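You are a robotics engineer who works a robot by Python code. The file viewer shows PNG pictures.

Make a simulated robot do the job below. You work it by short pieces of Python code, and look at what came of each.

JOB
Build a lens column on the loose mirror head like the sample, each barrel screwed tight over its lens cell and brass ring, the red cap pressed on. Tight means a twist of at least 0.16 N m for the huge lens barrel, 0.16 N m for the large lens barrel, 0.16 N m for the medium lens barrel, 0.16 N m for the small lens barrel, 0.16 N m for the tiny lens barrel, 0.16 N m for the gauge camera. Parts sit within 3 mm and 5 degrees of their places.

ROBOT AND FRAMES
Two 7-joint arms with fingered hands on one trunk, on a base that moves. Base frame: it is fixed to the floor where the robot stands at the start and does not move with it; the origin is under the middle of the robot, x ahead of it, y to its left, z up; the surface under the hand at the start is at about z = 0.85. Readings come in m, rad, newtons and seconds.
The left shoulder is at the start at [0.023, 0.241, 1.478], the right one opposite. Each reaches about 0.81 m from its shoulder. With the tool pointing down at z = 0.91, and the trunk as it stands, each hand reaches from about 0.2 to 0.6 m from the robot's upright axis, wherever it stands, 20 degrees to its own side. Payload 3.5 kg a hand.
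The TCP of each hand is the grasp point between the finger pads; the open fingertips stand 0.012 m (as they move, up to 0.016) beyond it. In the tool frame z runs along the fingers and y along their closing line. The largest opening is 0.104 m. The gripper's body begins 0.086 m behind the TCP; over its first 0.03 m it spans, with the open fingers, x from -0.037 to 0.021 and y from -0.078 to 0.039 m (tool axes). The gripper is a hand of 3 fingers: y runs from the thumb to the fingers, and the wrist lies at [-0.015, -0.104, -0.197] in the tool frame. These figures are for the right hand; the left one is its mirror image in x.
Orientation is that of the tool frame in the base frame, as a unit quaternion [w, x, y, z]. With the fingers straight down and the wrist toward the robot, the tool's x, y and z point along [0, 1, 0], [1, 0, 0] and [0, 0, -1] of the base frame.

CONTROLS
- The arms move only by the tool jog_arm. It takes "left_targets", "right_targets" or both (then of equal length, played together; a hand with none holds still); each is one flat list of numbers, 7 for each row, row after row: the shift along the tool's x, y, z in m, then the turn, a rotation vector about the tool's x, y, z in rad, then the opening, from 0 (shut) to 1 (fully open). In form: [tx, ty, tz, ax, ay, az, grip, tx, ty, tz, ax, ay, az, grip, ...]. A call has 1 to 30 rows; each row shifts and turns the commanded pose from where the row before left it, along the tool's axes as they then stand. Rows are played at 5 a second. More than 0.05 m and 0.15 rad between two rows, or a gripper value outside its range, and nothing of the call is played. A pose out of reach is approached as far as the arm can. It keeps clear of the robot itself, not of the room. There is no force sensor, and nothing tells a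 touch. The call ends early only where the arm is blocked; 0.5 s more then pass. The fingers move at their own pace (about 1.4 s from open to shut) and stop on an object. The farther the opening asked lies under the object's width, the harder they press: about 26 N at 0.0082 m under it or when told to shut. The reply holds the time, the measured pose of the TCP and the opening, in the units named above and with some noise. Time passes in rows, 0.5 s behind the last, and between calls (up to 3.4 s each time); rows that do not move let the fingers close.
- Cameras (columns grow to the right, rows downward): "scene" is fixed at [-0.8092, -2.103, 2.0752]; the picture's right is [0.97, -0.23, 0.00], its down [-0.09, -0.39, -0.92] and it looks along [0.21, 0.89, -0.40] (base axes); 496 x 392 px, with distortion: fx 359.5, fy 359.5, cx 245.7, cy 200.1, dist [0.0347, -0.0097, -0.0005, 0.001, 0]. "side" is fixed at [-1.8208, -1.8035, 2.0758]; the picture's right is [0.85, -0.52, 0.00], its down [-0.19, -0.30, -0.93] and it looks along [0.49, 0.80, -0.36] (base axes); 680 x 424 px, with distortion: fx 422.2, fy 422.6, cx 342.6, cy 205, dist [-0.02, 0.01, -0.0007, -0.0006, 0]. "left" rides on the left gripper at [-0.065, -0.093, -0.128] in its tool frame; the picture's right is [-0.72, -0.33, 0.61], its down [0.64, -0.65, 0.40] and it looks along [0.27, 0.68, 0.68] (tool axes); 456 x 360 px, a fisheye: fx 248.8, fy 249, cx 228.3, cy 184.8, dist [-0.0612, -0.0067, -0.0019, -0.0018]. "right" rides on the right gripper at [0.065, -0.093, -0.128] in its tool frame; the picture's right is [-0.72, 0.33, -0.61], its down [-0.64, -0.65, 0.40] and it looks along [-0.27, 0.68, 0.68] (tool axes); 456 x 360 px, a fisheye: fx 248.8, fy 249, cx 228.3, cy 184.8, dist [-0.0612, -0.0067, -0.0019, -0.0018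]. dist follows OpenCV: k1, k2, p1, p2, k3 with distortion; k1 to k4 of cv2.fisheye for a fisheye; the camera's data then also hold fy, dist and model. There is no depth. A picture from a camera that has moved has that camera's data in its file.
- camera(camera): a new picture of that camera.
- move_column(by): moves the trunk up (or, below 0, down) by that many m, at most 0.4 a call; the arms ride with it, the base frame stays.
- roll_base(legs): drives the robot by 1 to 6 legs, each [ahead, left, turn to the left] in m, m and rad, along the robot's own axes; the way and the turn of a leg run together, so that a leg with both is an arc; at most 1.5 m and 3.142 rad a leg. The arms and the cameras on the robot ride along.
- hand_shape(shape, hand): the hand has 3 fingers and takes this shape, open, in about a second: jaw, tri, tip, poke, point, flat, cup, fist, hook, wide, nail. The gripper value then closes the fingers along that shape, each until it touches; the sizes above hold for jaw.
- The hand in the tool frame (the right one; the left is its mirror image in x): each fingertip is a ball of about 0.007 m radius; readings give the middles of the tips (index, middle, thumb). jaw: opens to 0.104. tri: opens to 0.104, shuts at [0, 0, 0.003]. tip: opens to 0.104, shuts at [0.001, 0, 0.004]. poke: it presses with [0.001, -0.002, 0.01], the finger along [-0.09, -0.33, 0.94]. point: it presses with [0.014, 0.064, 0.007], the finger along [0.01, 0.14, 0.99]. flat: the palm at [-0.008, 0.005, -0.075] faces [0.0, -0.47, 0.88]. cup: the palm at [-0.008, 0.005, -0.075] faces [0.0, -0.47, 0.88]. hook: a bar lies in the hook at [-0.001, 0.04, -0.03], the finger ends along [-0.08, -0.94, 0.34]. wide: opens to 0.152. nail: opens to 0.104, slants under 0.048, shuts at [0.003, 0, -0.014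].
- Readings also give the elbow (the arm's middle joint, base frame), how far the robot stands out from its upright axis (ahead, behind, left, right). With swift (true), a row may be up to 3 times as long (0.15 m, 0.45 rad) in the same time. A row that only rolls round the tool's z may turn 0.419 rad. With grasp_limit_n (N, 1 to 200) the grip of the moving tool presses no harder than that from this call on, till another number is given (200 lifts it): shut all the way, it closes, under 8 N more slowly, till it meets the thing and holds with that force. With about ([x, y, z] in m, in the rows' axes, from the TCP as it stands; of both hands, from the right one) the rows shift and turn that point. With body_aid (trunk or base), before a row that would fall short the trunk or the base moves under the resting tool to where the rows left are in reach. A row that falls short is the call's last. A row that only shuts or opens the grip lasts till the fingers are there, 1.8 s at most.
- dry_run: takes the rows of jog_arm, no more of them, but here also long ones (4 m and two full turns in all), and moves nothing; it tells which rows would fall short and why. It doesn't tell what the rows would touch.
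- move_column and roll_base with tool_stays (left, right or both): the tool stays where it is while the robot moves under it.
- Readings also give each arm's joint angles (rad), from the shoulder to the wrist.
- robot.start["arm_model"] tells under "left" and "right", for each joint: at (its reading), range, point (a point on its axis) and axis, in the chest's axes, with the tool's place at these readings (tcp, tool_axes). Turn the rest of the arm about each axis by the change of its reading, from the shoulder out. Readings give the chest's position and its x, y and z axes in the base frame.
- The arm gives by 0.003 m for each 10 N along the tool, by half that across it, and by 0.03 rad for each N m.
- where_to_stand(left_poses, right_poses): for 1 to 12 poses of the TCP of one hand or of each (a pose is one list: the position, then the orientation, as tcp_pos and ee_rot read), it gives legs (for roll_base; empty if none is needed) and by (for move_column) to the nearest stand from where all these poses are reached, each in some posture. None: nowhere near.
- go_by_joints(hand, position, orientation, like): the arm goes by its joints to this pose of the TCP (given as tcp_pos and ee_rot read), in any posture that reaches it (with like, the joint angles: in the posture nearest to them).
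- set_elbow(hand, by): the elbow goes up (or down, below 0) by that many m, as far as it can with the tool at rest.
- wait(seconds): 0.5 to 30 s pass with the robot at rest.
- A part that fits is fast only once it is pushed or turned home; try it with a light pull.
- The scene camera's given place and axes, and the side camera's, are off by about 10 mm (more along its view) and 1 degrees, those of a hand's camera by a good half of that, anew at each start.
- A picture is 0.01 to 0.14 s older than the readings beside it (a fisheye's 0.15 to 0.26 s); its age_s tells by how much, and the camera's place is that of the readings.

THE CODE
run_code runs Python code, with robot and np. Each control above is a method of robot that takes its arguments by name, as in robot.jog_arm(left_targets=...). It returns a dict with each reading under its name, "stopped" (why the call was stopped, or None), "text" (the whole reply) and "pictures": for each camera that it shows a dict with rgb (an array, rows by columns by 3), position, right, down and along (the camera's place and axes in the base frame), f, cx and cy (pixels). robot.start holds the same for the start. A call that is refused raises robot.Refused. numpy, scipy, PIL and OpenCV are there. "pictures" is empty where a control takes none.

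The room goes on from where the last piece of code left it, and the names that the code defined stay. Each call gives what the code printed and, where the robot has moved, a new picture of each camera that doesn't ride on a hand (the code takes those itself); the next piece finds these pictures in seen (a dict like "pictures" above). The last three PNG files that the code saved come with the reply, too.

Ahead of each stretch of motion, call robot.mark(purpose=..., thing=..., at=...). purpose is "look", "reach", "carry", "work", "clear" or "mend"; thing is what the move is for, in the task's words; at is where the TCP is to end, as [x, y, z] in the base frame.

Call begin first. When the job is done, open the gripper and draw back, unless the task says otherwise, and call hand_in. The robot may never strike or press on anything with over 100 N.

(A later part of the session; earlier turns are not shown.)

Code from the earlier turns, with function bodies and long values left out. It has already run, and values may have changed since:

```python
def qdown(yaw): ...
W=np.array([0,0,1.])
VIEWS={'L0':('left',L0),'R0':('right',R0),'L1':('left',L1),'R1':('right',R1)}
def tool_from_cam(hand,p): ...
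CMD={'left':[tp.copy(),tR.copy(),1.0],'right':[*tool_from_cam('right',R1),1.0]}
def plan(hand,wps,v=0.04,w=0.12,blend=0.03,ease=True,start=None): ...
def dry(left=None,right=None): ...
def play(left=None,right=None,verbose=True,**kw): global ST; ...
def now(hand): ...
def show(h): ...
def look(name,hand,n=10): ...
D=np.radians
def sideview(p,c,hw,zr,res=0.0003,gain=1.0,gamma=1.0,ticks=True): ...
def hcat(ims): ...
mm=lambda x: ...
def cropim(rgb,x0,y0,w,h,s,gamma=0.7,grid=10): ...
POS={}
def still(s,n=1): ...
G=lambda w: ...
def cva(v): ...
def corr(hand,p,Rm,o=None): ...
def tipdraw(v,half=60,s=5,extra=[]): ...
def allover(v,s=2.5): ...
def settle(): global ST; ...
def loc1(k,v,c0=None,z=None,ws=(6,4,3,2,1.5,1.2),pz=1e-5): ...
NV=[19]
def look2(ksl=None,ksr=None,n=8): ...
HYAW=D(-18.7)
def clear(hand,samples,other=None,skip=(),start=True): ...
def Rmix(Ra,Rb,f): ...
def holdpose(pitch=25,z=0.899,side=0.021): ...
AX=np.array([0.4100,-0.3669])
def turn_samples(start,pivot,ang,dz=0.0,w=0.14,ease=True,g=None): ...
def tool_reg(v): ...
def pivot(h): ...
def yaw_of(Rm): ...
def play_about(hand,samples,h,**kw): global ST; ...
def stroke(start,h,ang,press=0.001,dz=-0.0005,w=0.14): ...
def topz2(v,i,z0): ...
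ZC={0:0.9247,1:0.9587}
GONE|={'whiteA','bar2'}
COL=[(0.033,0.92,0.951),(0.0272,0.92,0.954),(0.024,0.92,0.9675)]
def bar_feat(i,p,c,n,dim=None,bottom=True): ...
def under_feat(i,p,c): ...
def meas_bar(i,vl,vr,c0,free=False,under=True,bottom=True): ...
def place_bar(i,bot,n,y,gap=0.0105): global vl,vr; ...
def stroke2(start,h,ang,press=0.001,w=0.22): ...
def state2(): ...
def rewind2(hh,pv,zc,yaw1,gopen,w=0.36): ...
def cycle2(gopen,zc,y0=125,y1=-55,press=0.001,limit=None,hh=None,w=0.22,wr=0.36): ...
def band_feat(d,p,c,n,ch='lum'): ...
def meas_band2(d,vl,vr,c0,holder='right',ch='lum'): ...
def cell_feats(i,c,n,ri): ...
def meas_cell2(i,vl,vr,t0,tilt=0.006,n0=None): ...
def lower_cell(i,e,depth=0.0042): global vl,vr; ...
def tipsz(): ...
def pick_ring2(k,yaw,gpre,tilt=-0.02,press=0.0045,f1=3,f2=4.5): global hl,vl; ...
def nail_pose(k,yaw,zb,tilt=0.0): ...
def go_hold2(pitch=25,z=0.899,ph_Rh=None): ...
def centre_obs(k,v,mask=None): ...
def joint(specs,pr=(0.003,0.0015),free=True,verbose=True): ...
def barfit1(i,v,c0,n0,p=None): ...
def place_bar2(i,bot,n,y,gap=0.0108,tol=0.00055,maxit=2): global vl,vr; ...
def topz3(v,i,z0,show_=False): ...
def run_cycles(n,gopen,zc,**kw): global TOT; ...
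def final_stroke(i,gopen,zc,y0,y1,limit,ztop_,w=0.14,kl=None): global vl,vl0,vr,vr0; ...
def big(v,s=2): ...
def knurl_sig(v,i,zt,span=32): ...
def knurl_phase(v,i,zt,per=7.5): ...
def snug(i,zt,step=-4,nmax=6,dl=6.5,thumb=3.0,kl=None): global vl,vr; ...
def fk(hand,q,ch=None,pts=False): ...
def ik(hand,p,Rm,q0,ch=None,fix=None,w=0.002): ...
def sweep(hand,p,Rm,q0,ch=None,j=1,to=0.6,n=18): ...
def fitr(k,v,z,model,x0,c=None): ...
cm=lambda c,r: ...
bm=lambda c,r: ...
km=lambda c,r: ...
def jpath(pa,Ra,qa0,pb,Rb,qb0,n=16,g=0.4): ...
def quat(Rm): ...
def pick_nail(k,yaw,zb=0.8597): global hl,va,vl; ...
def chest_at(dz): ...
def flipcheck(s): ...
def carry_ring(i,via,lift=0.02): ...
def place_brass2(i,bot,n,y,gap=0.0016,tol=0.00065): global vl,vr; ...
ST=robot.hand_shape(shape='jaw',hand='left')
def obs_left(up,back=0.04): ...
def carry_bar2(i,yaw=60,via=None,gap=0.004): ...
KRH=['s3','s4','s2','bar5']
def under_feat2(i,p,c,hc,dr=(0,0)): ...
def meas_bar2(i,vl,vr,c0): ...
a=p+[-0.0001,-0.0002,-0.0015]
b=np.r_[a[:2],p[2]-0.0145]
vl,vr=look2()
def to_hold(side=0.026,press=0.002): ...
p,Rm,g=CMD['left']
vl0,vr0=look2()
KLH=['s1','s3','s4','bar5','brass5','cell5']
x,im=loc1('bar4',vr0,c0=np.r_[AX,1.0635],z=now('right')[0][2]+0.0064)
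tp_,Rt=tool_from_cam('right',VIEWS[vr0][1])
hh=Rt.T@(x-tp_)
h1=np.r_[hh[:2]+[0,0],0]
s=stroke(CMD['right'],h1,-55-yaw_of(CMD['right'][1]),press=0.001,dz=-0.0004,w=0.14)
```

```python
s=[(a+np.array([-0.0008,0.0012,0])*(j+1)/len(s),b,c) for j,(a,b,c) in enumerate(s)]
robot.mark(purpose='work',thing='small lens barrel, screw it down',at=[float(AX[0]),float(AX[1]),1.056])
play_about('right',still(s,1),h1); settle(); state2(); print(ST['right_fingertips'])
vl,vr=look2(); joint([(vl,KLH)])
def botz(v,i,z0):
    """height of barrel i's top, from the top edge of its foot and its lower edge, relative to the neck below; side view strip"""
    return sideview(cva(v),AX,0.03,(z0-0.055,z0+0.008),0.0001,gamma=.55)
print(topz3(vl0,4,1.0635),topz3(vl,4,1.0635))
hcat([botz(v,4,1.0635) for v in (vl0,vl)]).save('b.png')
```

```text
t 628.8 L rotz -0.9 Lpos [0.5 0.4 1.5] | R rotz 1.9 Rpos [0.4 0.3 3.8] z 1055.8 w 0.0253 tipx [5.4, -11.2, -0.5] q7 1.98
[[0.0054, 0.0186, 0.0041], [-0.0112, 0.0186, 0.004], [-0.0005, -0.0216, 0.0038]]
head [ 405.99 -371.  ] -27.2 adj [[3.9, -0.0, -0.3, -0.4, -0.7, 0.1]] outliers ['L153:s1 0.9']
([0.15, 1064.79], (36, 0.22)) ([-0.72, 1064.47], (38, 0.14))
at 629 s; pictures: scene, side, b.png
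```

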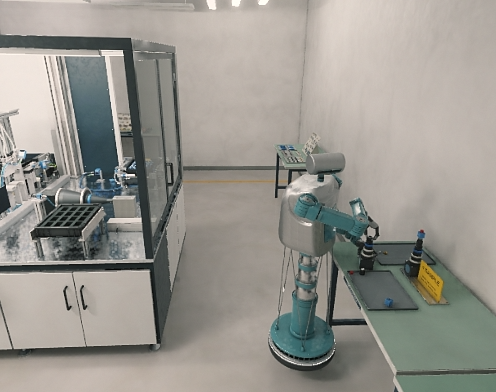

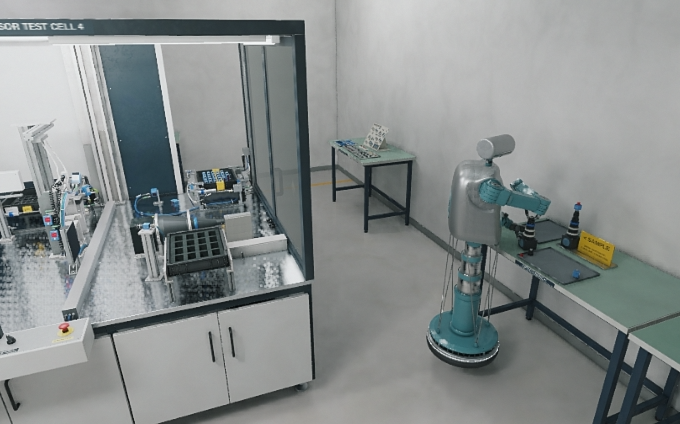

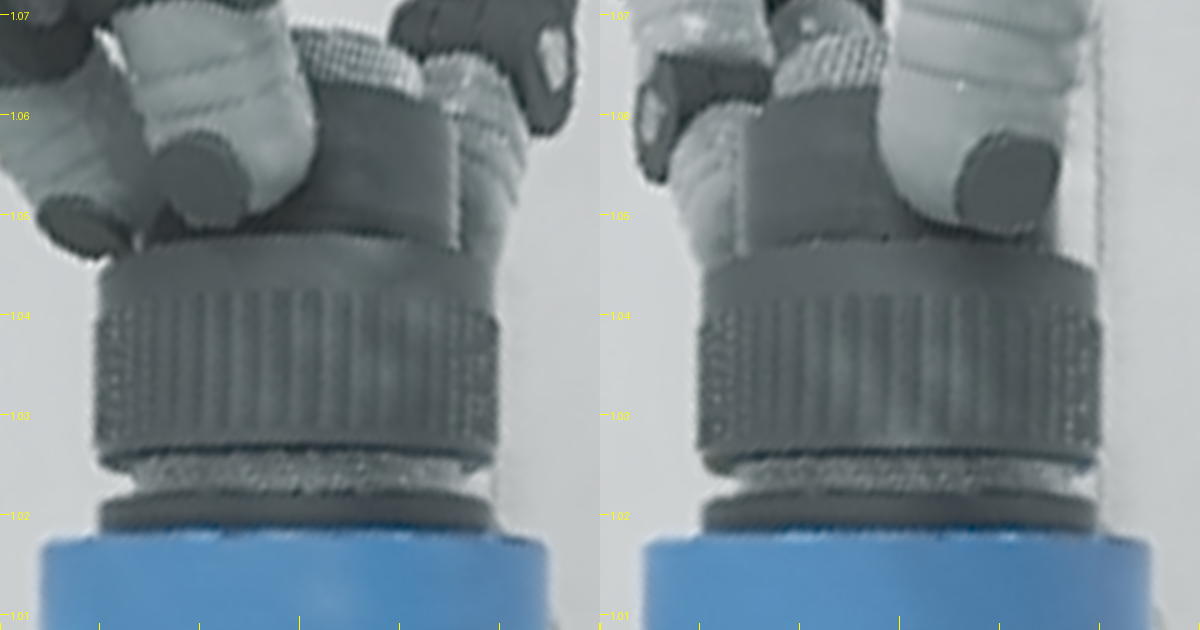

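```python
h=np.array([-0.0017,-0.0013,0]); PV=np.array([0.4061,-0.3716]); TOT=115; LB=-1; COL.append((0.0195,0.92,1.045))
s1=rewind2(h,PV,1.0372,125,G(0.050)); s2=stroke2(s1[-1],h,-180); clear('right',s1+s2,[CMD['left']]); dry(right=s1+s2[:14])
run_cycles(2,G(0.050),1.0372,limit=10)
vl,vr=look2(); joint([(vl,KLH)]); print(topz3(vl,4,1.063)); print(ST['right_fingertips'])
hcat([botz(v,4,1.0635) for v in (vl0,vl)]).save('b.png')
```

```text
right rows 28 wrist 0.377..0.546 column -10@28 chest 37@0
dry every row is in reach
gripped: t 634.0 L rotz -1.5 Lpos [0.4 0.8 1.7] | R rotz 3.6 Rpos [-0.   2.9  4. ] z 1041.2 w 0.0329 tipx [6.4, -10.8, 0.1] q7 -1.77
turned:  t 637.8 L rotz -1.7 Lpos [0.7 0.4 1.9] | R rotz 6.2 Rpos [ 1.3 -1.   3.1] z 1039.3 w 0.0329 tipx [6.4, -10.8, 0.0] q7 1.95
gripped: t 642.7 L rotz -0.0 Lpos [ 0.3 -0.1  1.3] | R rotz 4.6 Rpos [-0.8  3.6  3.2] z 1039.9 w 0.0327 tipx [5.7, -10.9, -0.3] q7 -1.78
turned:  t 646.3 L rotz -1.2 Lpos [ 0.2 -0.4  1.3] | R rotz 10.2 Rpos [-0.6 -1.4  4.2] z 1039.9 w 0.0304 tipx [5.4, -10.9, 0.3] q7 1.96
total 475
head [ 405.69 -371.67] -27.34 adj [[3.0, 1.6, -0.6, -0.0, -0.2, 0.3]] outliers ['L154:s1 0.6']
([-0.58, 1063.21], (45, 0.21))
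[[0.0054, 0.0193, 0.0041], [-0.0109, 0.02, 0.0043], [0.0003, -0.0285, 0.0031]]
at 646 s; pictures: scene, side, b.png
```

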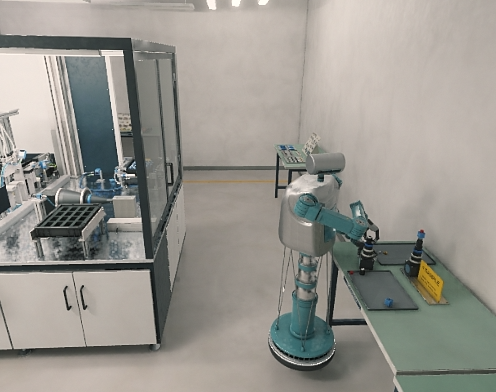

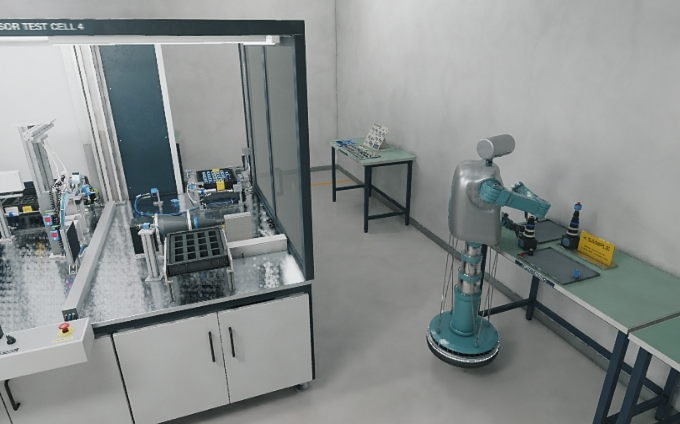

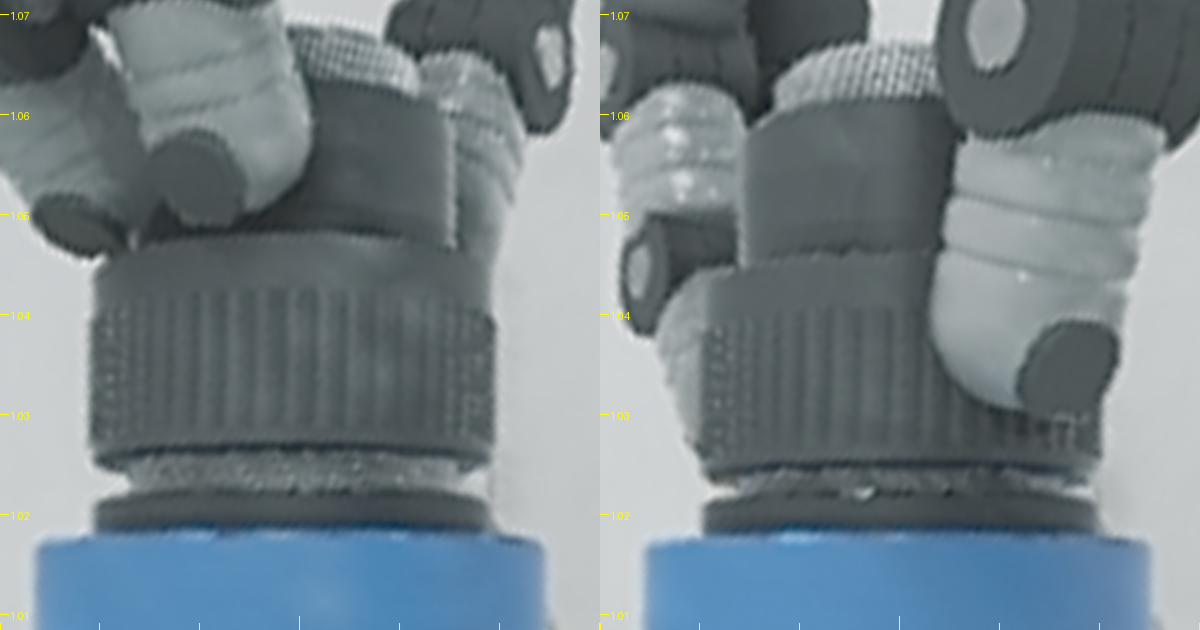

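```python
h=np.array([-0.0017,0.0007,0]); PV=np.array([0.4060,-0.3724])
run_cycles(3,G(0.050),1.0355)
vl,vr=look2(); joint([(vl,KLH)]); print(topz3(vl,4,1.0615)); print(ST['right_fingertips'])
hcat([botz(v,4,1.0635) for v in (vl,)]).save('b.png')
```

```text
gripped: t 651.4 L rotz -1.0 Lpos [ 0.2 -0.4  1.3] | R rotz 8.5 Rpos [-0.1  2.9  3.2] z 1038.7 w 0.0339 tipx [6.1, -11.1, -0.3] q7 -1.79
turned:  t 655.0 L rotz -0.3 Lpos [ 0.1 -0.4  1.4] | R rotz 10.1 Rpos [1.4 0.4 3. ] z 1037.5 w 0.0328 tipx [6.1, -11.5, -0.2] q7 1.99
gripped: t 660.8 L rotz -1.1 Lpos [ 0.1 -0.3  1.4] | R rotz 10.9 Rpos [-0.8  2.4  3.7] z 1038.7 w 0.0325 tipx [6.1, -11.2, 0.7] q7 -1.80
turned:  t 664.6 L rotz -0.9 Lpos [ 0.1 -0.3  1.3] | R rotz 10.6 Rpos [0.6 1.6 3.8] z 1037.8 w 0.0329 tipx [6.9, -11.9, -0.6] q7 1.96
gripped: t 669.8 L rotz 0.7 Lpos [ 0.1 -0.3  1.4] | R rotz 9.0 Rpos [-0.2  2.1  5.3] z 1039.8 w 0.031 tipx [7.0, -11.2, 0.0] q7 -1.78
turned:  t 673.4 L rotz 0.4 Lpos [ 0.2 -0.3  1.4] | R rotz 14.3 Rpos [0.8 1.3 4. ] z 1037.5 w 0.0312 tipx [5.3, -11.2, -0.3] q7 1.94
total 1015
head [ 405.51 -372.02] -27.31 adj [[2.6, 0.2, -0.6, -0.4, -0.2, 0.2]] outliers ['L155:s1 1.0']
([-0.67, 1061.63], (39, 0.27))
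[[0.0053, 0.0227, 0.0031], [-0.0112, 0.0228, 0.0038], [-0.0003, -0.0239, 0.0024]]
at 673 s; pictures: scene, side, b.png
```

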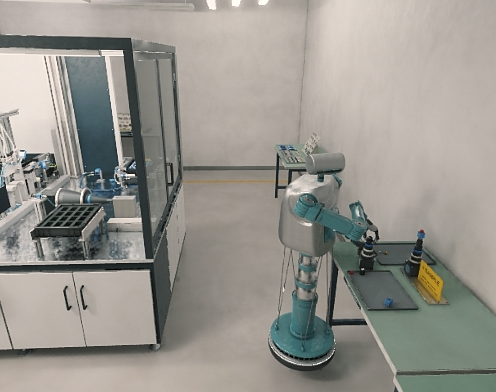

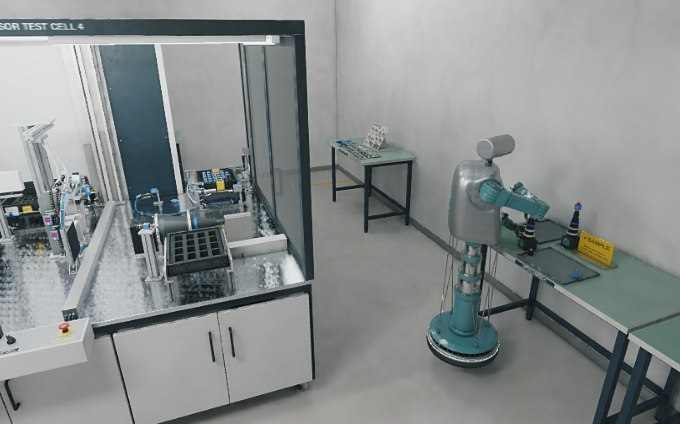

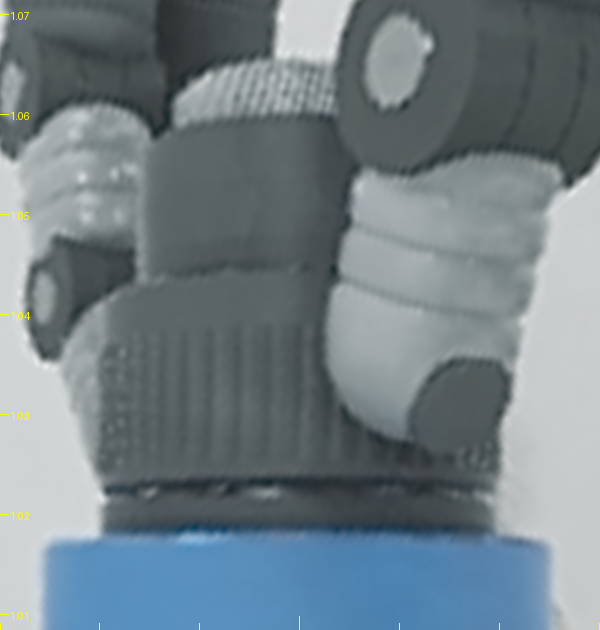

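```python
def tighten(i,zt,gopen,zc,y0,first,limit,kl=None,step=-10,nmax=8):
    global vl,vr
    s1=rewind2(h,PV,zc,y0,gopen); s1=s1+[(s1[-1][0],s1[-1][1],0.0)]
    play_about('right',s1,h,grasp_limit_n=limit); print('gripped: ',end=''); state2()
    play_about('right',still(stroke2(CMD['right'],h,first,press=0.0008,w=0.14),1),h); settle()
    return rdk(i,zt,kl)
def rdk(i,zt,kl=None):
    global vl,vr
    vl,vr=look2(); joint([(vl,kl or KLH)],verbose=False); r=state2(); ph=[knurl_phase(vl,j,z_,7.6) for j,z_ in ((i,zt),(i-1,zt-0.034))]
    print('     yaw %.1f head %.2f AX %s knurl %.2f (%.2f) below %.2f (%.2f)'%(yaw_of(CMD['right'][1]),np.degrees(HYAW),mm(AX),*ph[0],*ph[1]),'tips y',[round(t[1]*1e3,1) for t in ST['right_fingertips']]); return r,ph[0][0]-ph[1][0]
def step_turn(i,zt,step,kl=None):
    s=turn_samples(CMD['right'],pivot(h),D(step),w=0.1,ease=False,g=0.0); play_about('right',still(s,1),h); settle(); return rdk(i,zt,kl)
wrap=lambda a,per=7.6:(a+per/2)%per-per/2
robot.mark(purpose='work',thing='small lens barrel, tighten it',at=[0.406,-0.372,1.038])
r,ph=tighten(4,1.061,G(0.050),1.0343,55,-30,17)
hcat([botz(v,4,1.0635) for v in (vl,)]).save('b.png')
```

```text
gripped: t 678.0 L rotz 0.2 Lpos [ 0.1 -0.3  1.4] | R rotz 12.8 Rpos [-0.4  1.3  2.6] z 1036.9 w 0.0332 tipx [5.8, -11.2, -0.3] q7 -0.28
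t 679.9 L rotz -0.8 Lpos [ 0.1 -0.2  1.4] | R rotz 16.0 Rpos [-0.3  0.2  4.5] z 1038.0 w 0.0329 tipx [5.6, -11.2, 0.2] q7 0.63
     yaw 25.0 head -26.95 AX [ 405.71 -372.15] knurl 1.30 (1.39) below 2.76 (0.69) tips y [22.5, 22.8, -25.0]
at 680 s; pictures: scene, side, b.png
```

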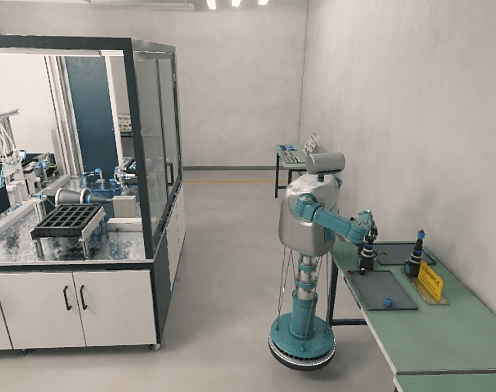

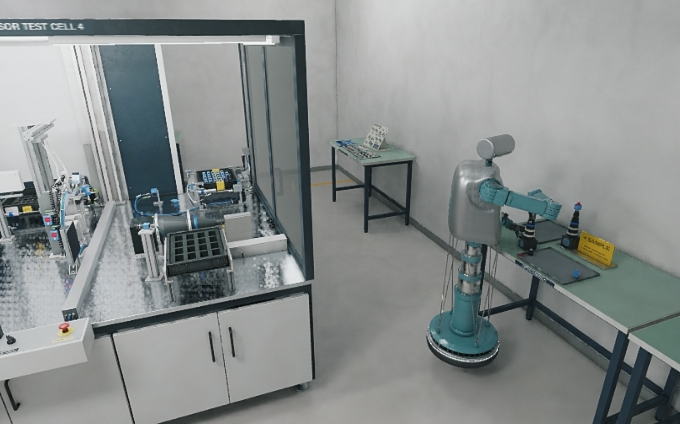

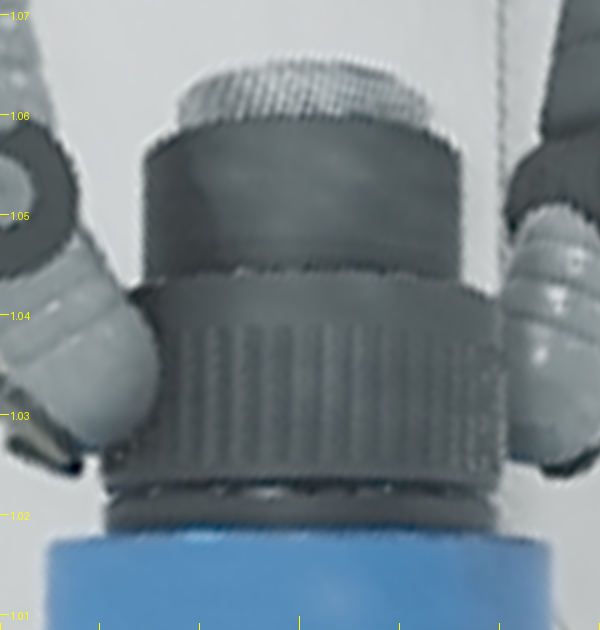

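```python
for k in range(6):
    r,ph2=step_turn(4,1.061,-10); d=wrap(ph2-ph+10); ph=ph2; print('   lag of the barrel (mod 7.6): %.2f'%d)
    if abs(d)>1.0 or abs(r[2])>1.8 or r[0]<-5: break
```

```text
t 681.2 L rotz -0.8 Lpos [ 0.1 -0.2  1.4] | R rotz 15.1 Rpos [1.3 1.4 3.3] z 1036.8 w 0.0326 tipx [5.6, -11.2, 0.2] q7 0.86
     yaw 15.0 head -27.01 AX [ 405.71 -372.24] knurl -0.66 (1.40) below 2.74 (0.69) tips y [22.5, 22.8, -24.4]
   lag of the barrel (mod 7.6): 0.46
t 682.8 L rotz -0.7 Lpos [ 0.1 -0.2  1.4] | R rotz 17.6 Rpos [0.9 2.1 4.1] z 1037.6 w 0.0317 tipx [6.5, -11.2, -1.2] q7 1.06
     yaw 5.0 head -27.00 AX [ 405.77 -372.24] knurl -2.33 (1.38) below 2.43 (0.54) tips y [22.0, 22.8, -23.7]
   lag of the barrel (mod 7.6): 1.04
at 683 s; pictures: scene, side
```

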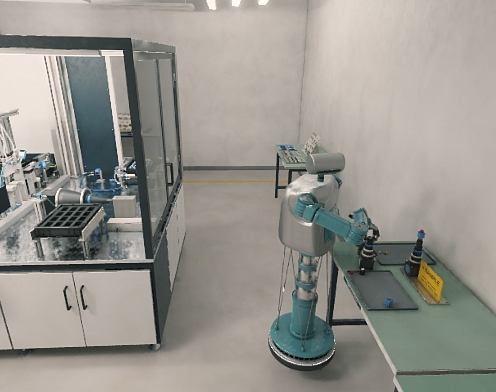

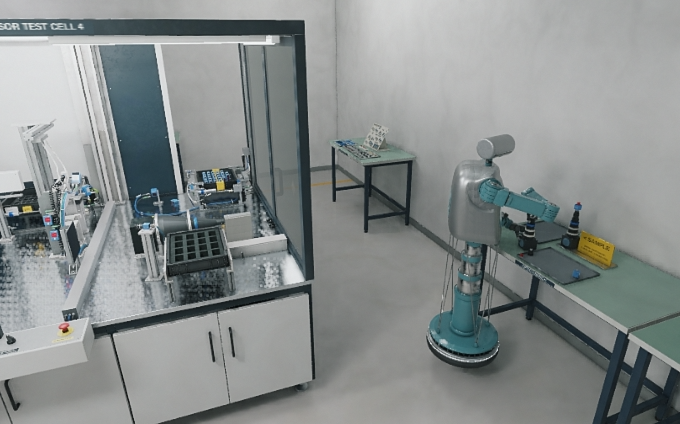

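```python
lag=0
for k in range(5):
    r,ph2=step_turn(4,1.061,-5); d=(ph2-ph+5+1.3)%7.6-1.3; ph=ph2; lag+=d; print('   lag of the barrel: %.2f, sum %.2f'%(d,lag))
    if lag>8 or abs(r[2])>3 or r[0]<-7: break
```

```text
t 683.9 L rotz -0.7 Lpos [ 0.1 -0.2  1.3] | R rotz 13.2 Rpos [0.5 2.  3.6] z 1037.1 w 0.0317 tipx [5.8, -11.2, 0.5] q7 1.17
     yaw 0.0 head -27.04 AX [ 405.73 -372.23] knurl 1.64 (1.33) below 2.55 (0.54) tips y [23.2, 22.8, -23.2]
   lag of the barrel: 1.25, sum 1.25
t 685.3 L rotz -1.8 Lpos [-1.8  1.3  1.5] | R rotz 15.1 Rpos [0.8 2.2 4.6] z 1038.1 w 0.0317 tipx [6.0, -11.2, 0.5] q7 1.24
     yaw -5.0 head -27.06 AX [ 405.61 -371.91] knurl -1.83 (1.32) below 2.81 (0.68) tips y [23.0, 22.8, -23.2]
   lag of the barrel: 1.27, sum 2.52
head [ 405.62 -371.94] -27.07 adj [[1.2, 0.5, 2.1, 0.9, -1.9, -0.5]] outliers ['L161:s1 0.5', 'L161:brass5 0.9']
t 686.3 L rotz -2.0 Lpos [-1.8  1.2  1.5] | R rotz 16.2 Rpos [-0.4  1.7  4. ] z 1037.5 w 0.0316 tipx [6.0, -11.2, 0.5] q7 1.32
     yaw -10.0 head -27.07 AX [ 405.62 -371.94] knurl 2.75 (1.33) below 2.79 (0.69) tips y [23.0, 22.8, -23.2]
   lag of the barrel: 2.00, sum 4.52
head [ 405.35 -372.24] -27.11 adj [[1.0, 0.2, 1.8, 0.7, -1.9, -0.6]] outliers ['L162:s1 0.6', 'L162:brass5 1.0']
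t 687.4 L rotz -2.4 Lpos [-1.8  1.2  1.6] | R rotz 21.4 Rpos [0.2 1.8 3. ] z 1036.5 w 0.0317 tipx [6.0, -11.2, -1.5] q7 1.40
     yaw -15.0 head -27.11 AX [ 405.35 -372.24] knurl 0.42 (1.35) below 2.74 (0.62) tips y [23.0, 22.8, -23.2]
   lag of the barrel: 2.72, sum 7.24
head [ 405.39 -372.16] -27.62 adj [[-0.1, 1.1, 2.0, -0.7, -0.9, 1.1]] outliers ['L163:s1 0.9', 'L163:brass5 0.7']
t 688.4 L rotz -6.6 Lpos [ 0.   0.4 -0. ] | R rotz 20.5 Rpos [1.5 1.8 4.1] z 1037.6 w 0.032 tipx [7.1, -10.8, 0.3] q7 1.47
     yaw -20.0 head -27.62 AX [ 405.39 -372.16] knurl -1.82 (1.32) below 2.70 (0.61) tips y [21.4, 24.0, -24.2]
   lag of the barrel: 2.81, sum 10.04
at 688 s; pictures: scene, side
```

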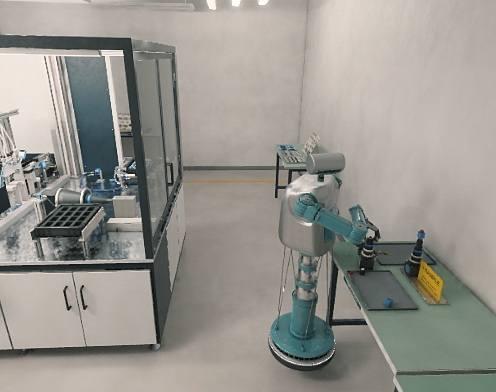

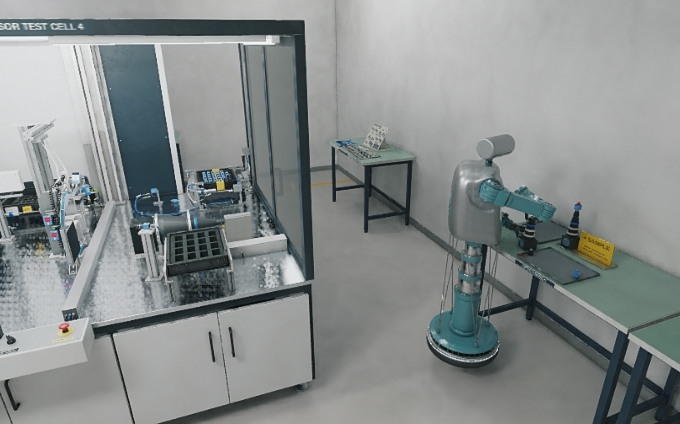

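```python
r,ph2=step_turn(4,1.061,-5); d=(ph2-ph+5+1.3)%7.6-1.3; ph=ph2; print(d); print(ST['left_fingertips'],ST['right_fingertips'])
hcat([botz(vl,4,1.0635),sideview(cva(vl),AX,0.06,(0.86,1.07),0.00033,gamma=.6)]).save('b.png')
```

```text
head [ 405.45 -372.55] -27.72 adj [[-0.6, 1.2, 1.6, -0.5, -0.7, 1.0]] outliers ['L164:s1 1.1', 'L164:brass5 0.6']
t 689.6 L rotz -7.7 Lpos [0.  0.2 0.1] | R rotz 18.2 Rpos [0.8 2.6 4.2] z 1037.6 w 0.032 tipx [7.1, -10.8, 0.3] q7 1.53
     yaw -25.0 head -27.72 AX [ 405.45 -372.55] knurl 3.75 (1.29) below 2.90 (0.55) tips y [21.4, 24.0, -24.2]
2.759087733358034
[[-0.0064, 0.0517, 0.0053], [0.011, 0.043, 0.0039], [0.0, -0.0451, 0.0033]] [[0.0071, 0.0214, 0.0028], [-0.0108, 0.024, 0.0034], [0.0003, -0.0242, 0.0034]]
at 690 s; pictures: scene, side, b.png
```

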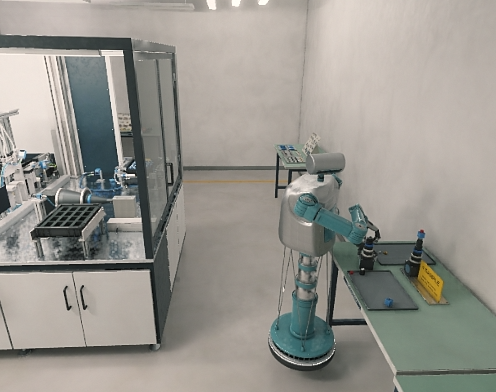

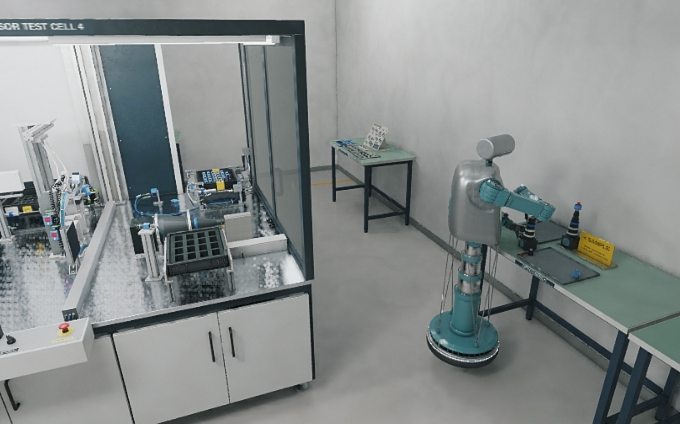

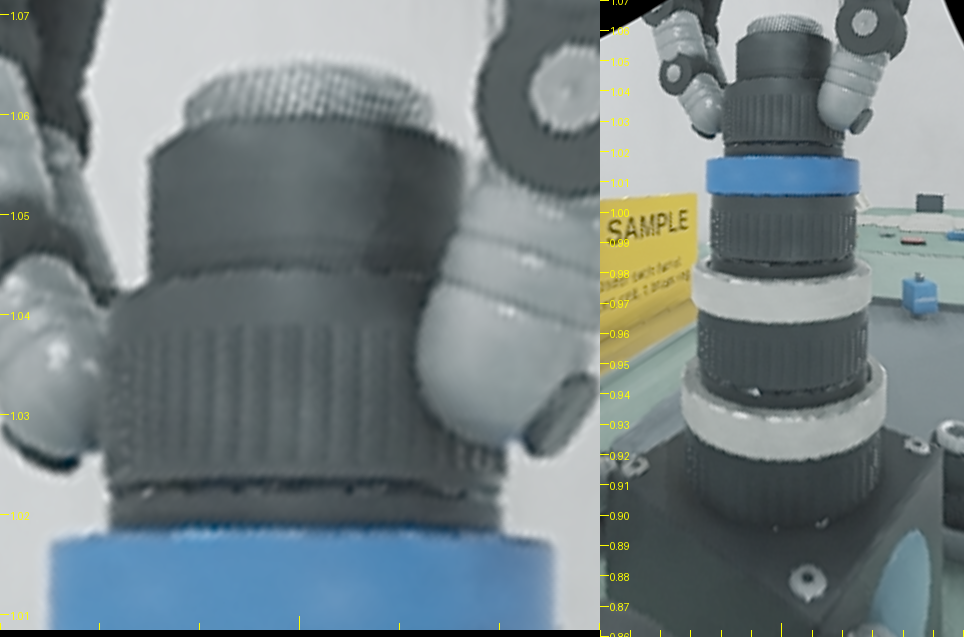

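```python
for k in range(2):
    s=turn_samples(CMD['right'],pivot(h),D(-5),w=0.1,ease=False,g=0.0); play_about('right',still(s,1),h,grasp_limit_n=22); settle(); r,ph2=rdk(4,1.061)
    d=(ph2-ph+5+1.3)%7.6-1.3; ph=ph2; print('   lag %.2f'%d)
    if r[0]<-11 or abs(r[2])>3: break
print(ST['left_fingertips'],ST['right_fingertips'])
hcat([botz(vl,4,1.0635),sideview(cva(vl),AX,0.06,(0.86,1.07),0.00033,gamma=.6)]).save('b.png')
```

```text
t 690.8 L rotz -7.5 Lpos [0.1 0.2 1.9] | R rotz 28.1 Rpos [1.6 3.4 4.2] z 1037.7 w 0.0302 tipx [6.0, -10.8, 0.9] q7 1.61
     yaw -30.0 head -27.81 AX [ 405.7  -373.05] knurl -0.57 (1.21) below 3.15 (0.65) tips y [21.3, 24.0, -23.1]
   lag 0.43
t 692.0 L rotz -9.3 Lpos [ 0.2 -0.1  1.9] | R rotz 21.5 Rpos [0.6 2.5 4.9] z 1038.4 w 0.0301 tipx [6.0, -10.8, -0.5] q7 1.67
     yaw -35.0 head -27.99 AX [ 405.73 -373.11] knurl 2.83 (1.10) below 2.68 (0.64) tips y [21.3, 24.0, -23.2]
   lag 1.27
[[-0.0064, 0.0517, 0.0053], [0.011, 0.043, 0.0039], [0.0, -0.0451, 0.0033]] [[0.006, 0.0213, 0.003], [-0.0108, 0.024, 0.0034], [-0.0005, -0.0232, 0.003]]
at 692 s; pictures: scene, side, b.png
```

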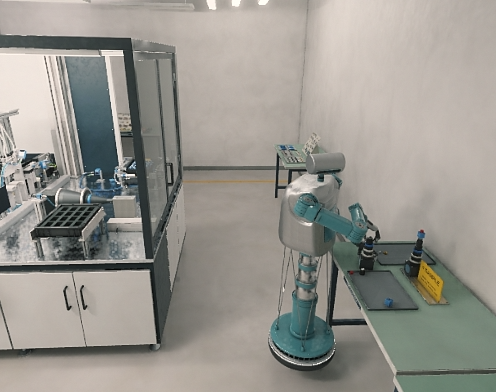

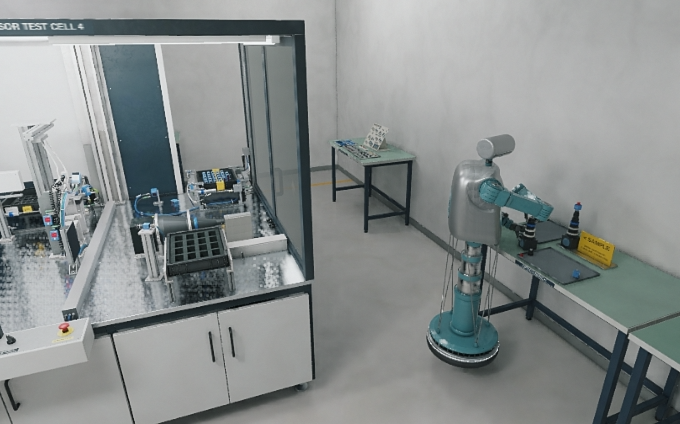

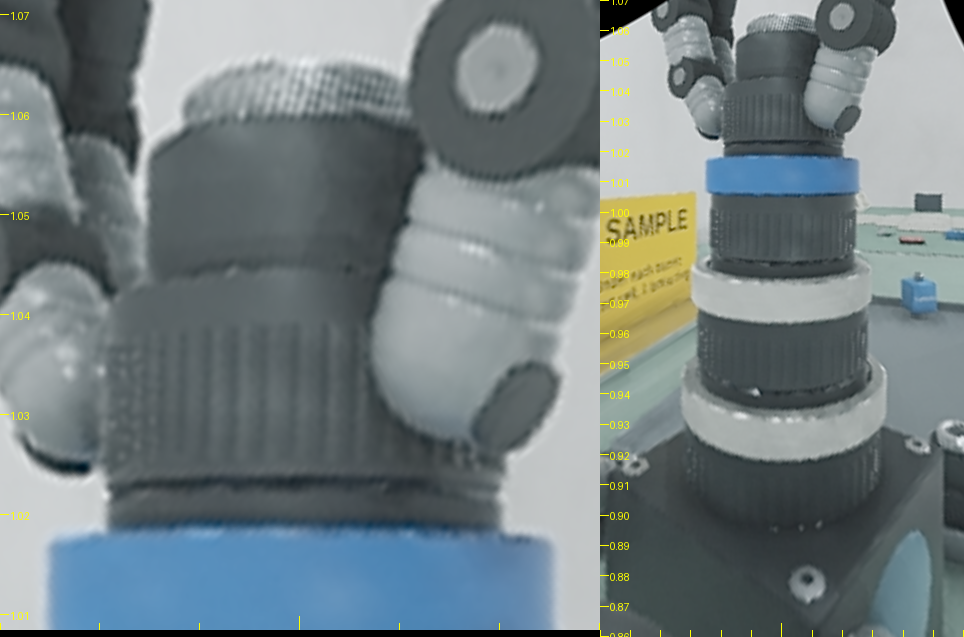

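```python
ZC[4]=1.0608; COL[:]=[(0.033,0.92,0.951),(0.0272,0.92,0.975),(0.029,0.973,0.984),(0.0233,0.92,1.009),(0.0252,1.007,1.018),(0.0195,0.92,1.043),(0.015,0.92,1.061)]
p,Rm,g=CMD['right']; g1=G(0.052); wp=np.array([0.322,-0.527,1.088])
sr=[(p,Rm,g1)]+plan('right',[(np.r_[p[:2],1.09],qdown(D(-30)),g1),(wp,qdown(D(5)),g1)],start=(p,Rm,g1),v=0.03,blend=0.014)
POS['cell5']=np.array([0.5807,-0.2439,0.8683]); tp_,tR=nail_pose('cell5',-100,0.935)
p,Rm,_=CMD['left']; back=p-0.055*Rm[:,2]
sl=[(p+[0,0,0.002],Rm,1.0)]+plan('left',[(back,None,1.0),(np.array([0.515,-0.27,0.945]),Rmix(Rm,tR,0.4),1.0),(tp_,tR,1.0)],start=(p+[0,0,0.002],Rm,1.0),w=0.13)
clear('right',sr[1:],sl[1:],start=False); clear('left',sl[1:],sr[1:],start=False); dry(sl,sr); flipcheck(sl)
```

```text
right rows 9 wrist 0.311..0.392 column 7@0 chest 45@0
left rows 16 wrist 0.367..0.400 cube 11@0 column 33@0 tray 34@0 cell5 57@13
dry every row is in reach
dry every row is in reach
flip dist [51, 45, 35, 28, 24, 19, 32, 24, 18, 14, 13, 14, 15, 17, 18, 19, 20] q end [-0.04  0.94 -0.1   1.83  1.36 -1.08 -0.82]
at 692 s; pictures: scene, side
```

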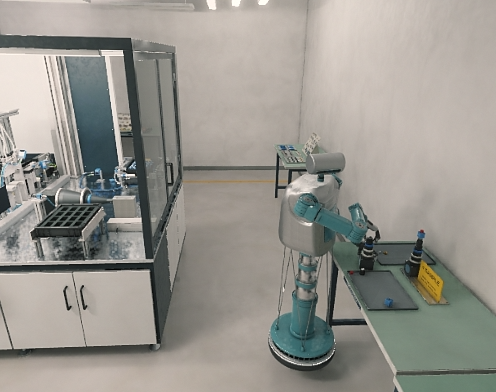

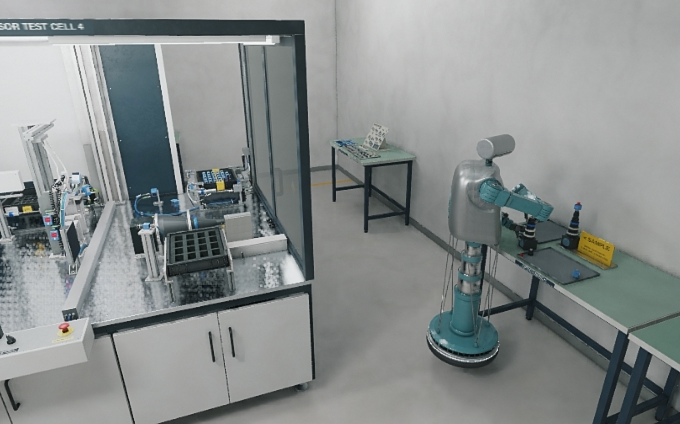

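```python
robot.mark(purpose='clear',thing='small lens barrel',at=[float(v) for v in wp])
play(right=sr[:1],verbose=False); state2()
robot.mark(purpose='reach',thing='fifth lens cell',at=[0.581,-0.244,0.85])
play(sl,sr[1:],verbose=False); show('left'); show('right'); print(ST['left_elbow'])
ST=robot.hand_shape(shape='nail',hand='left'); CMD['left'][2]=1.0
HN=np.array([-0.002,-0.0007,-0.0147])
pc,Rc=corr('left',*nail_pose('cell5',-100,0.886,-0.005)); g1=G(0.027)
s=plan('left',[(pc+[0,0,0.018],Rc,g1),(pc,Rc,g1)],v=0.008,blend=0.006); dry(s)
play(still(s,1)); settle(); tipsz()
vl,vr=look2(); x,im=loc1('cell5',vl,z=0.8683); tp_,Rt=tool_from_cam('left',VIEWS[vl][1]); print('cell in tool',mm(Rt.T@(x-tp_)))
KR=['s2','s3','s4','bar5']; joint([(vr,KR)]); print(mm(topz2(vr,4,1.0608)))
hcat([im,tipdraw(vl,70,5)]).save('a.png'); hcat([allover(vl,2),allover(vr,2)]).save('b.png')
```

```text
t 693.4 L rotz -5.9 Lpos [0.2 0.3 1.8] | R rotz 12.4 Rpos [0.1 1.5 5.2] z 1038.6 w 0.0508 tipx [5.6, -10.6, 0.5] q7 1.68
left t 697.1 pos [ 0.5815 -0.2458  0.9205] meas-cmd mm [-0.3 -1.   0.2] rot mrad [-2.3  2.3  4. ] w 0.1039 q [-0.04  0.95 -0.1   1.83  1.38 -1.07 -0.81]
right t 697.1 pos [ 0.3251 -0.5269  1.0921] meas-cmd mm [3.1 0.1 4.1] rot mrad [ 2.9 -5.8  7.3] w 0.0506 q [ 1.43  0.69 -1.48  2.2   1.03 -1.11  0.7 ]
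[0.4584, 0.085, 1.1387]
dry every row is in reach
left t 700.4 pos [ 0.5824 -0.2442  0.8719] meas-cmd mm [-0.6 -0.2  0.9] rot mrad [-2.1  1.7  5.3] w 0.0276 q [-0.02  0.87 -0.17  1.7   1.35 -1.01 -0.94]
TCP z 872.0 w 0.0267 tips [[-2.6, 20.7, -13.6], [9.5, -4.7, -46.6], [-2.7, -21.1, -14.6]] tip z [885.6 918.6 886.5]
cell5 L167 [ 580.  -242.9  868.3] (55, 0.27)
cell in tool [-2.55 -0.7   3.66]
head [ 405.74 -372.03] -27.85 adj [[0.6, 0.8, -0.4, -0.1, 0.5, -0.5]] outliers []
[ 405.46 -371.53 1061.27]
at 701 s; pictures: scene, side, a.png, b.png
```

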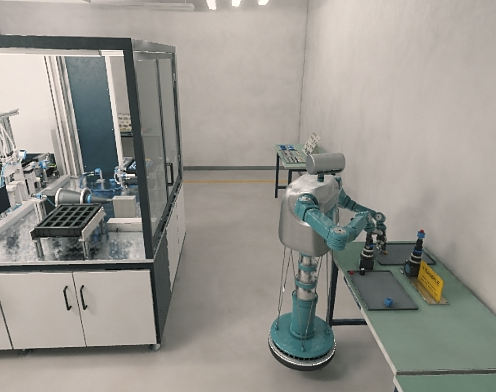

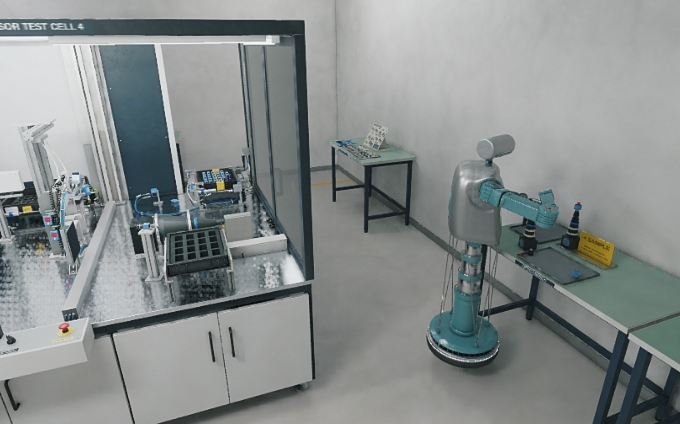

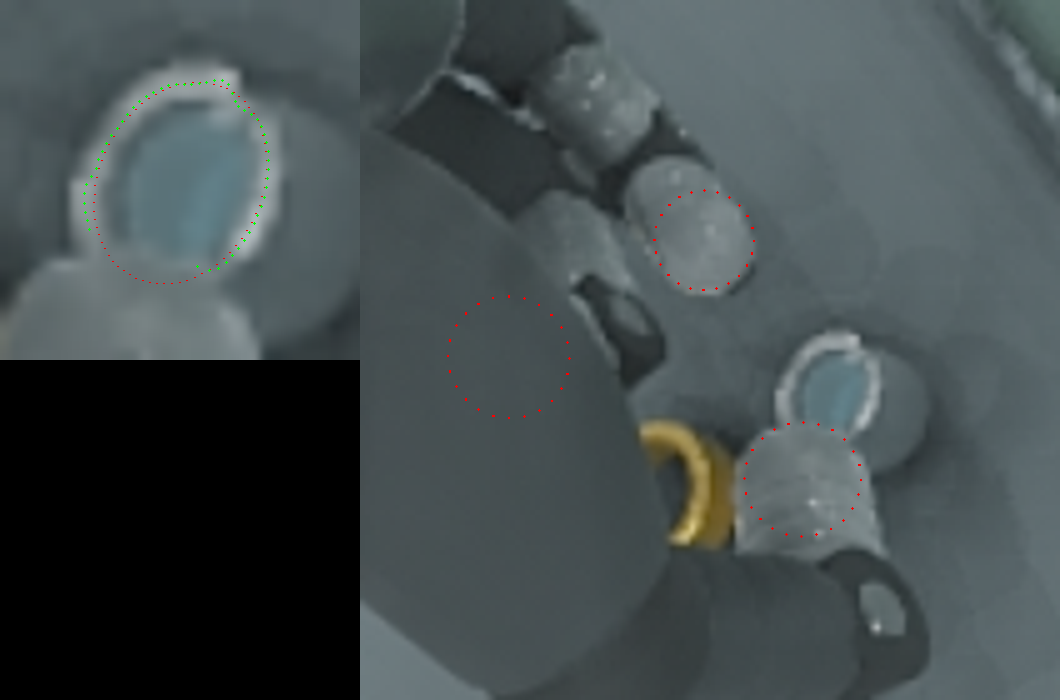

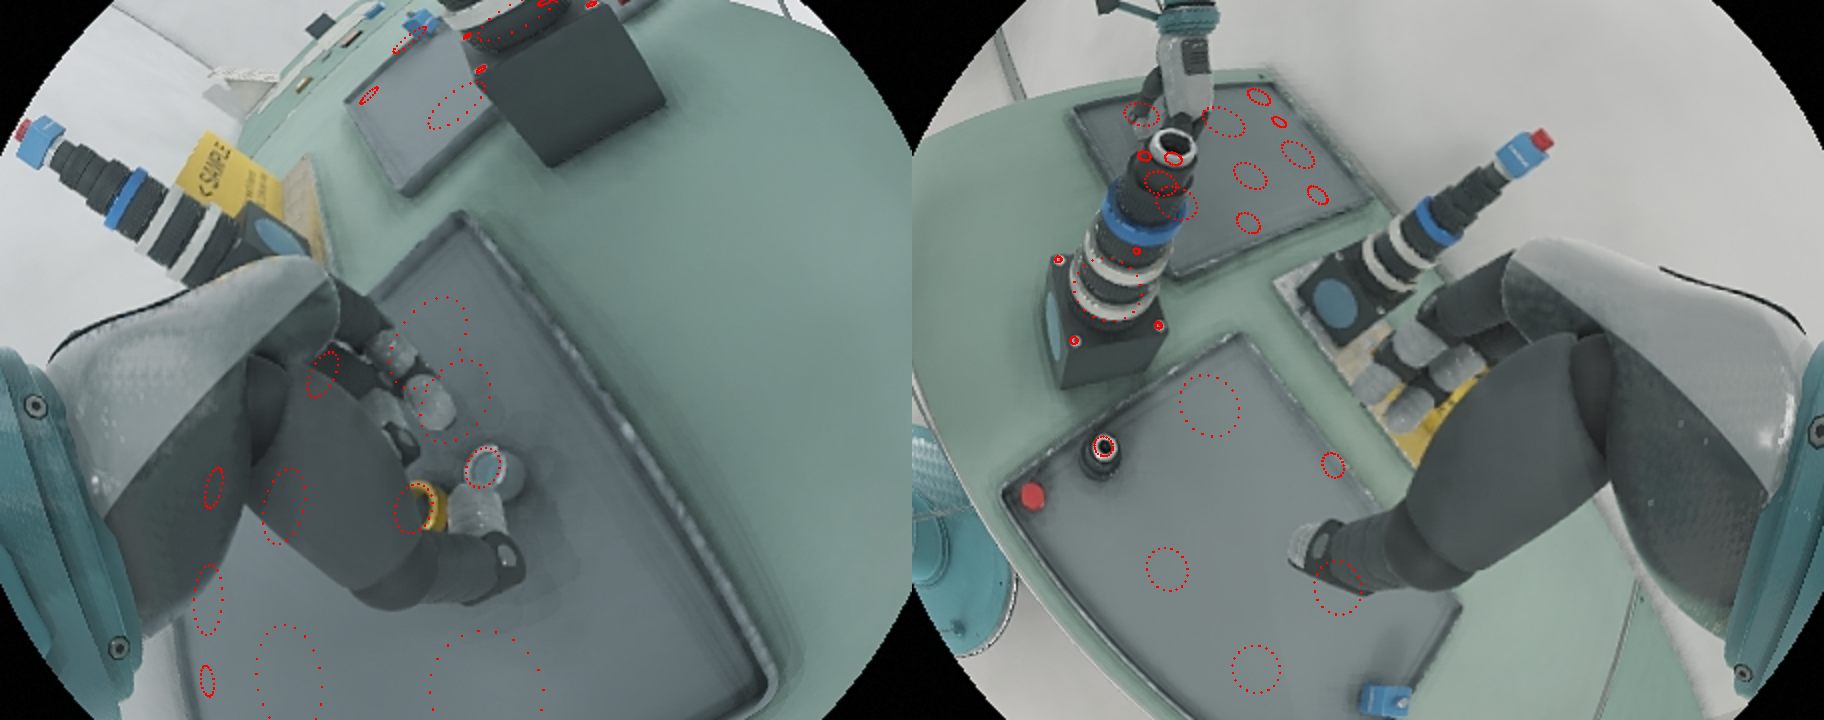

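```python
POS['cell5']=x.copy(); HN=np.array([-0.0028,-0.0007,-0.0143]); ZC[4]=1.061
pc,Rc=corr('left',*nail_pose('cell5',-100,0.8645,-0.005)); g=CMD['left'][2]
play(plan('left',[(pc+[0,0,0.004],Rc,g)],v=0.007,ease=False)+[(pc,Rc,g),(pc,Rc,g)]); tipsz()
play([(pc,Rc,0.0)],grasp_limit_n=5); settle(); tipsz()
NV[0]+=1; va=vl='L%d'%NV[0]; look(vl,'left'); x,im=loc1('cell5',vl,z=0.8683); tp_,Rt=tool_from_cam('left',VIEWS[vl][1]); hl=Rt.T@(x-tp_); NL=Rt.T@W; print('cell in tool',mm(hl)); GONE.add('cell5')
robot.mark(purpose='carry',thing='fifth lens cell, into the small barrel',at=[float(AX[0]),float(AX[1]),1.052])
play(plan('left',[(CMD['left'][0]+[0,0,0.014],None,None)],v=0.007,ease=False),verbose=False); settle(); tipsz()
NV[0]+=1; vb='L%d'%NV[0]; look(vb,'left')
hcat([im]+[cropim(VIEWS[v][1]['rgb'],195,190,70,70,9,0.7,10) for v in (va,vb)]).save('a.png')
```

```text
left t 701.9 pos [ 0.5831 -0.2446  0.8506] meas-cmd mm [-0.  -0.5  1.4] rot mrad [-2.2  0.9  2.2] w 0.0267 q [-0.01  0.83 -0.19  1.63  1.35 -0.99 -1.  ]
TCP z 850.6 w 0.0267 tips [[-2.6, 20.7, -13.6], [9.5, -4.7, -46.6], [-2.7, -21.1, -14.6]] tip z [864.4 897.2 865.1]
left t 703.1 pos [ 0.5833 -0.2444  0.8507] meas-cmd mm [ 0.1 -0.3  1.5] rot mrad [-1.4  0.1  2. ] w 0.0146 q [-0.01  0.83 -0.19  1.63  1.35 -0.99 -1.  ]
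TCP z 850.9 w 0.0118 tips [[-3.9, 13.3, -12.1], [9.2, -4.2, -53.2], [-1.3, -15.1, -14.8]] tip z [863.1 904.1 865.7]
cell5 L168 [ 581.16 -243.11  868.3 ] (42, 0.2)
cell in tool [ -2.23  -0.88 -17.38]
TCP z 865.1 w 0.0117 tips [[-3.9, 13.3, -12.1], [8.5, -4.6, -57.6], [-2.6, -14.9, -15.1]] tip z [877.3 922.7 880.2]
at 705 s; pictures: scene, side, a.png
```

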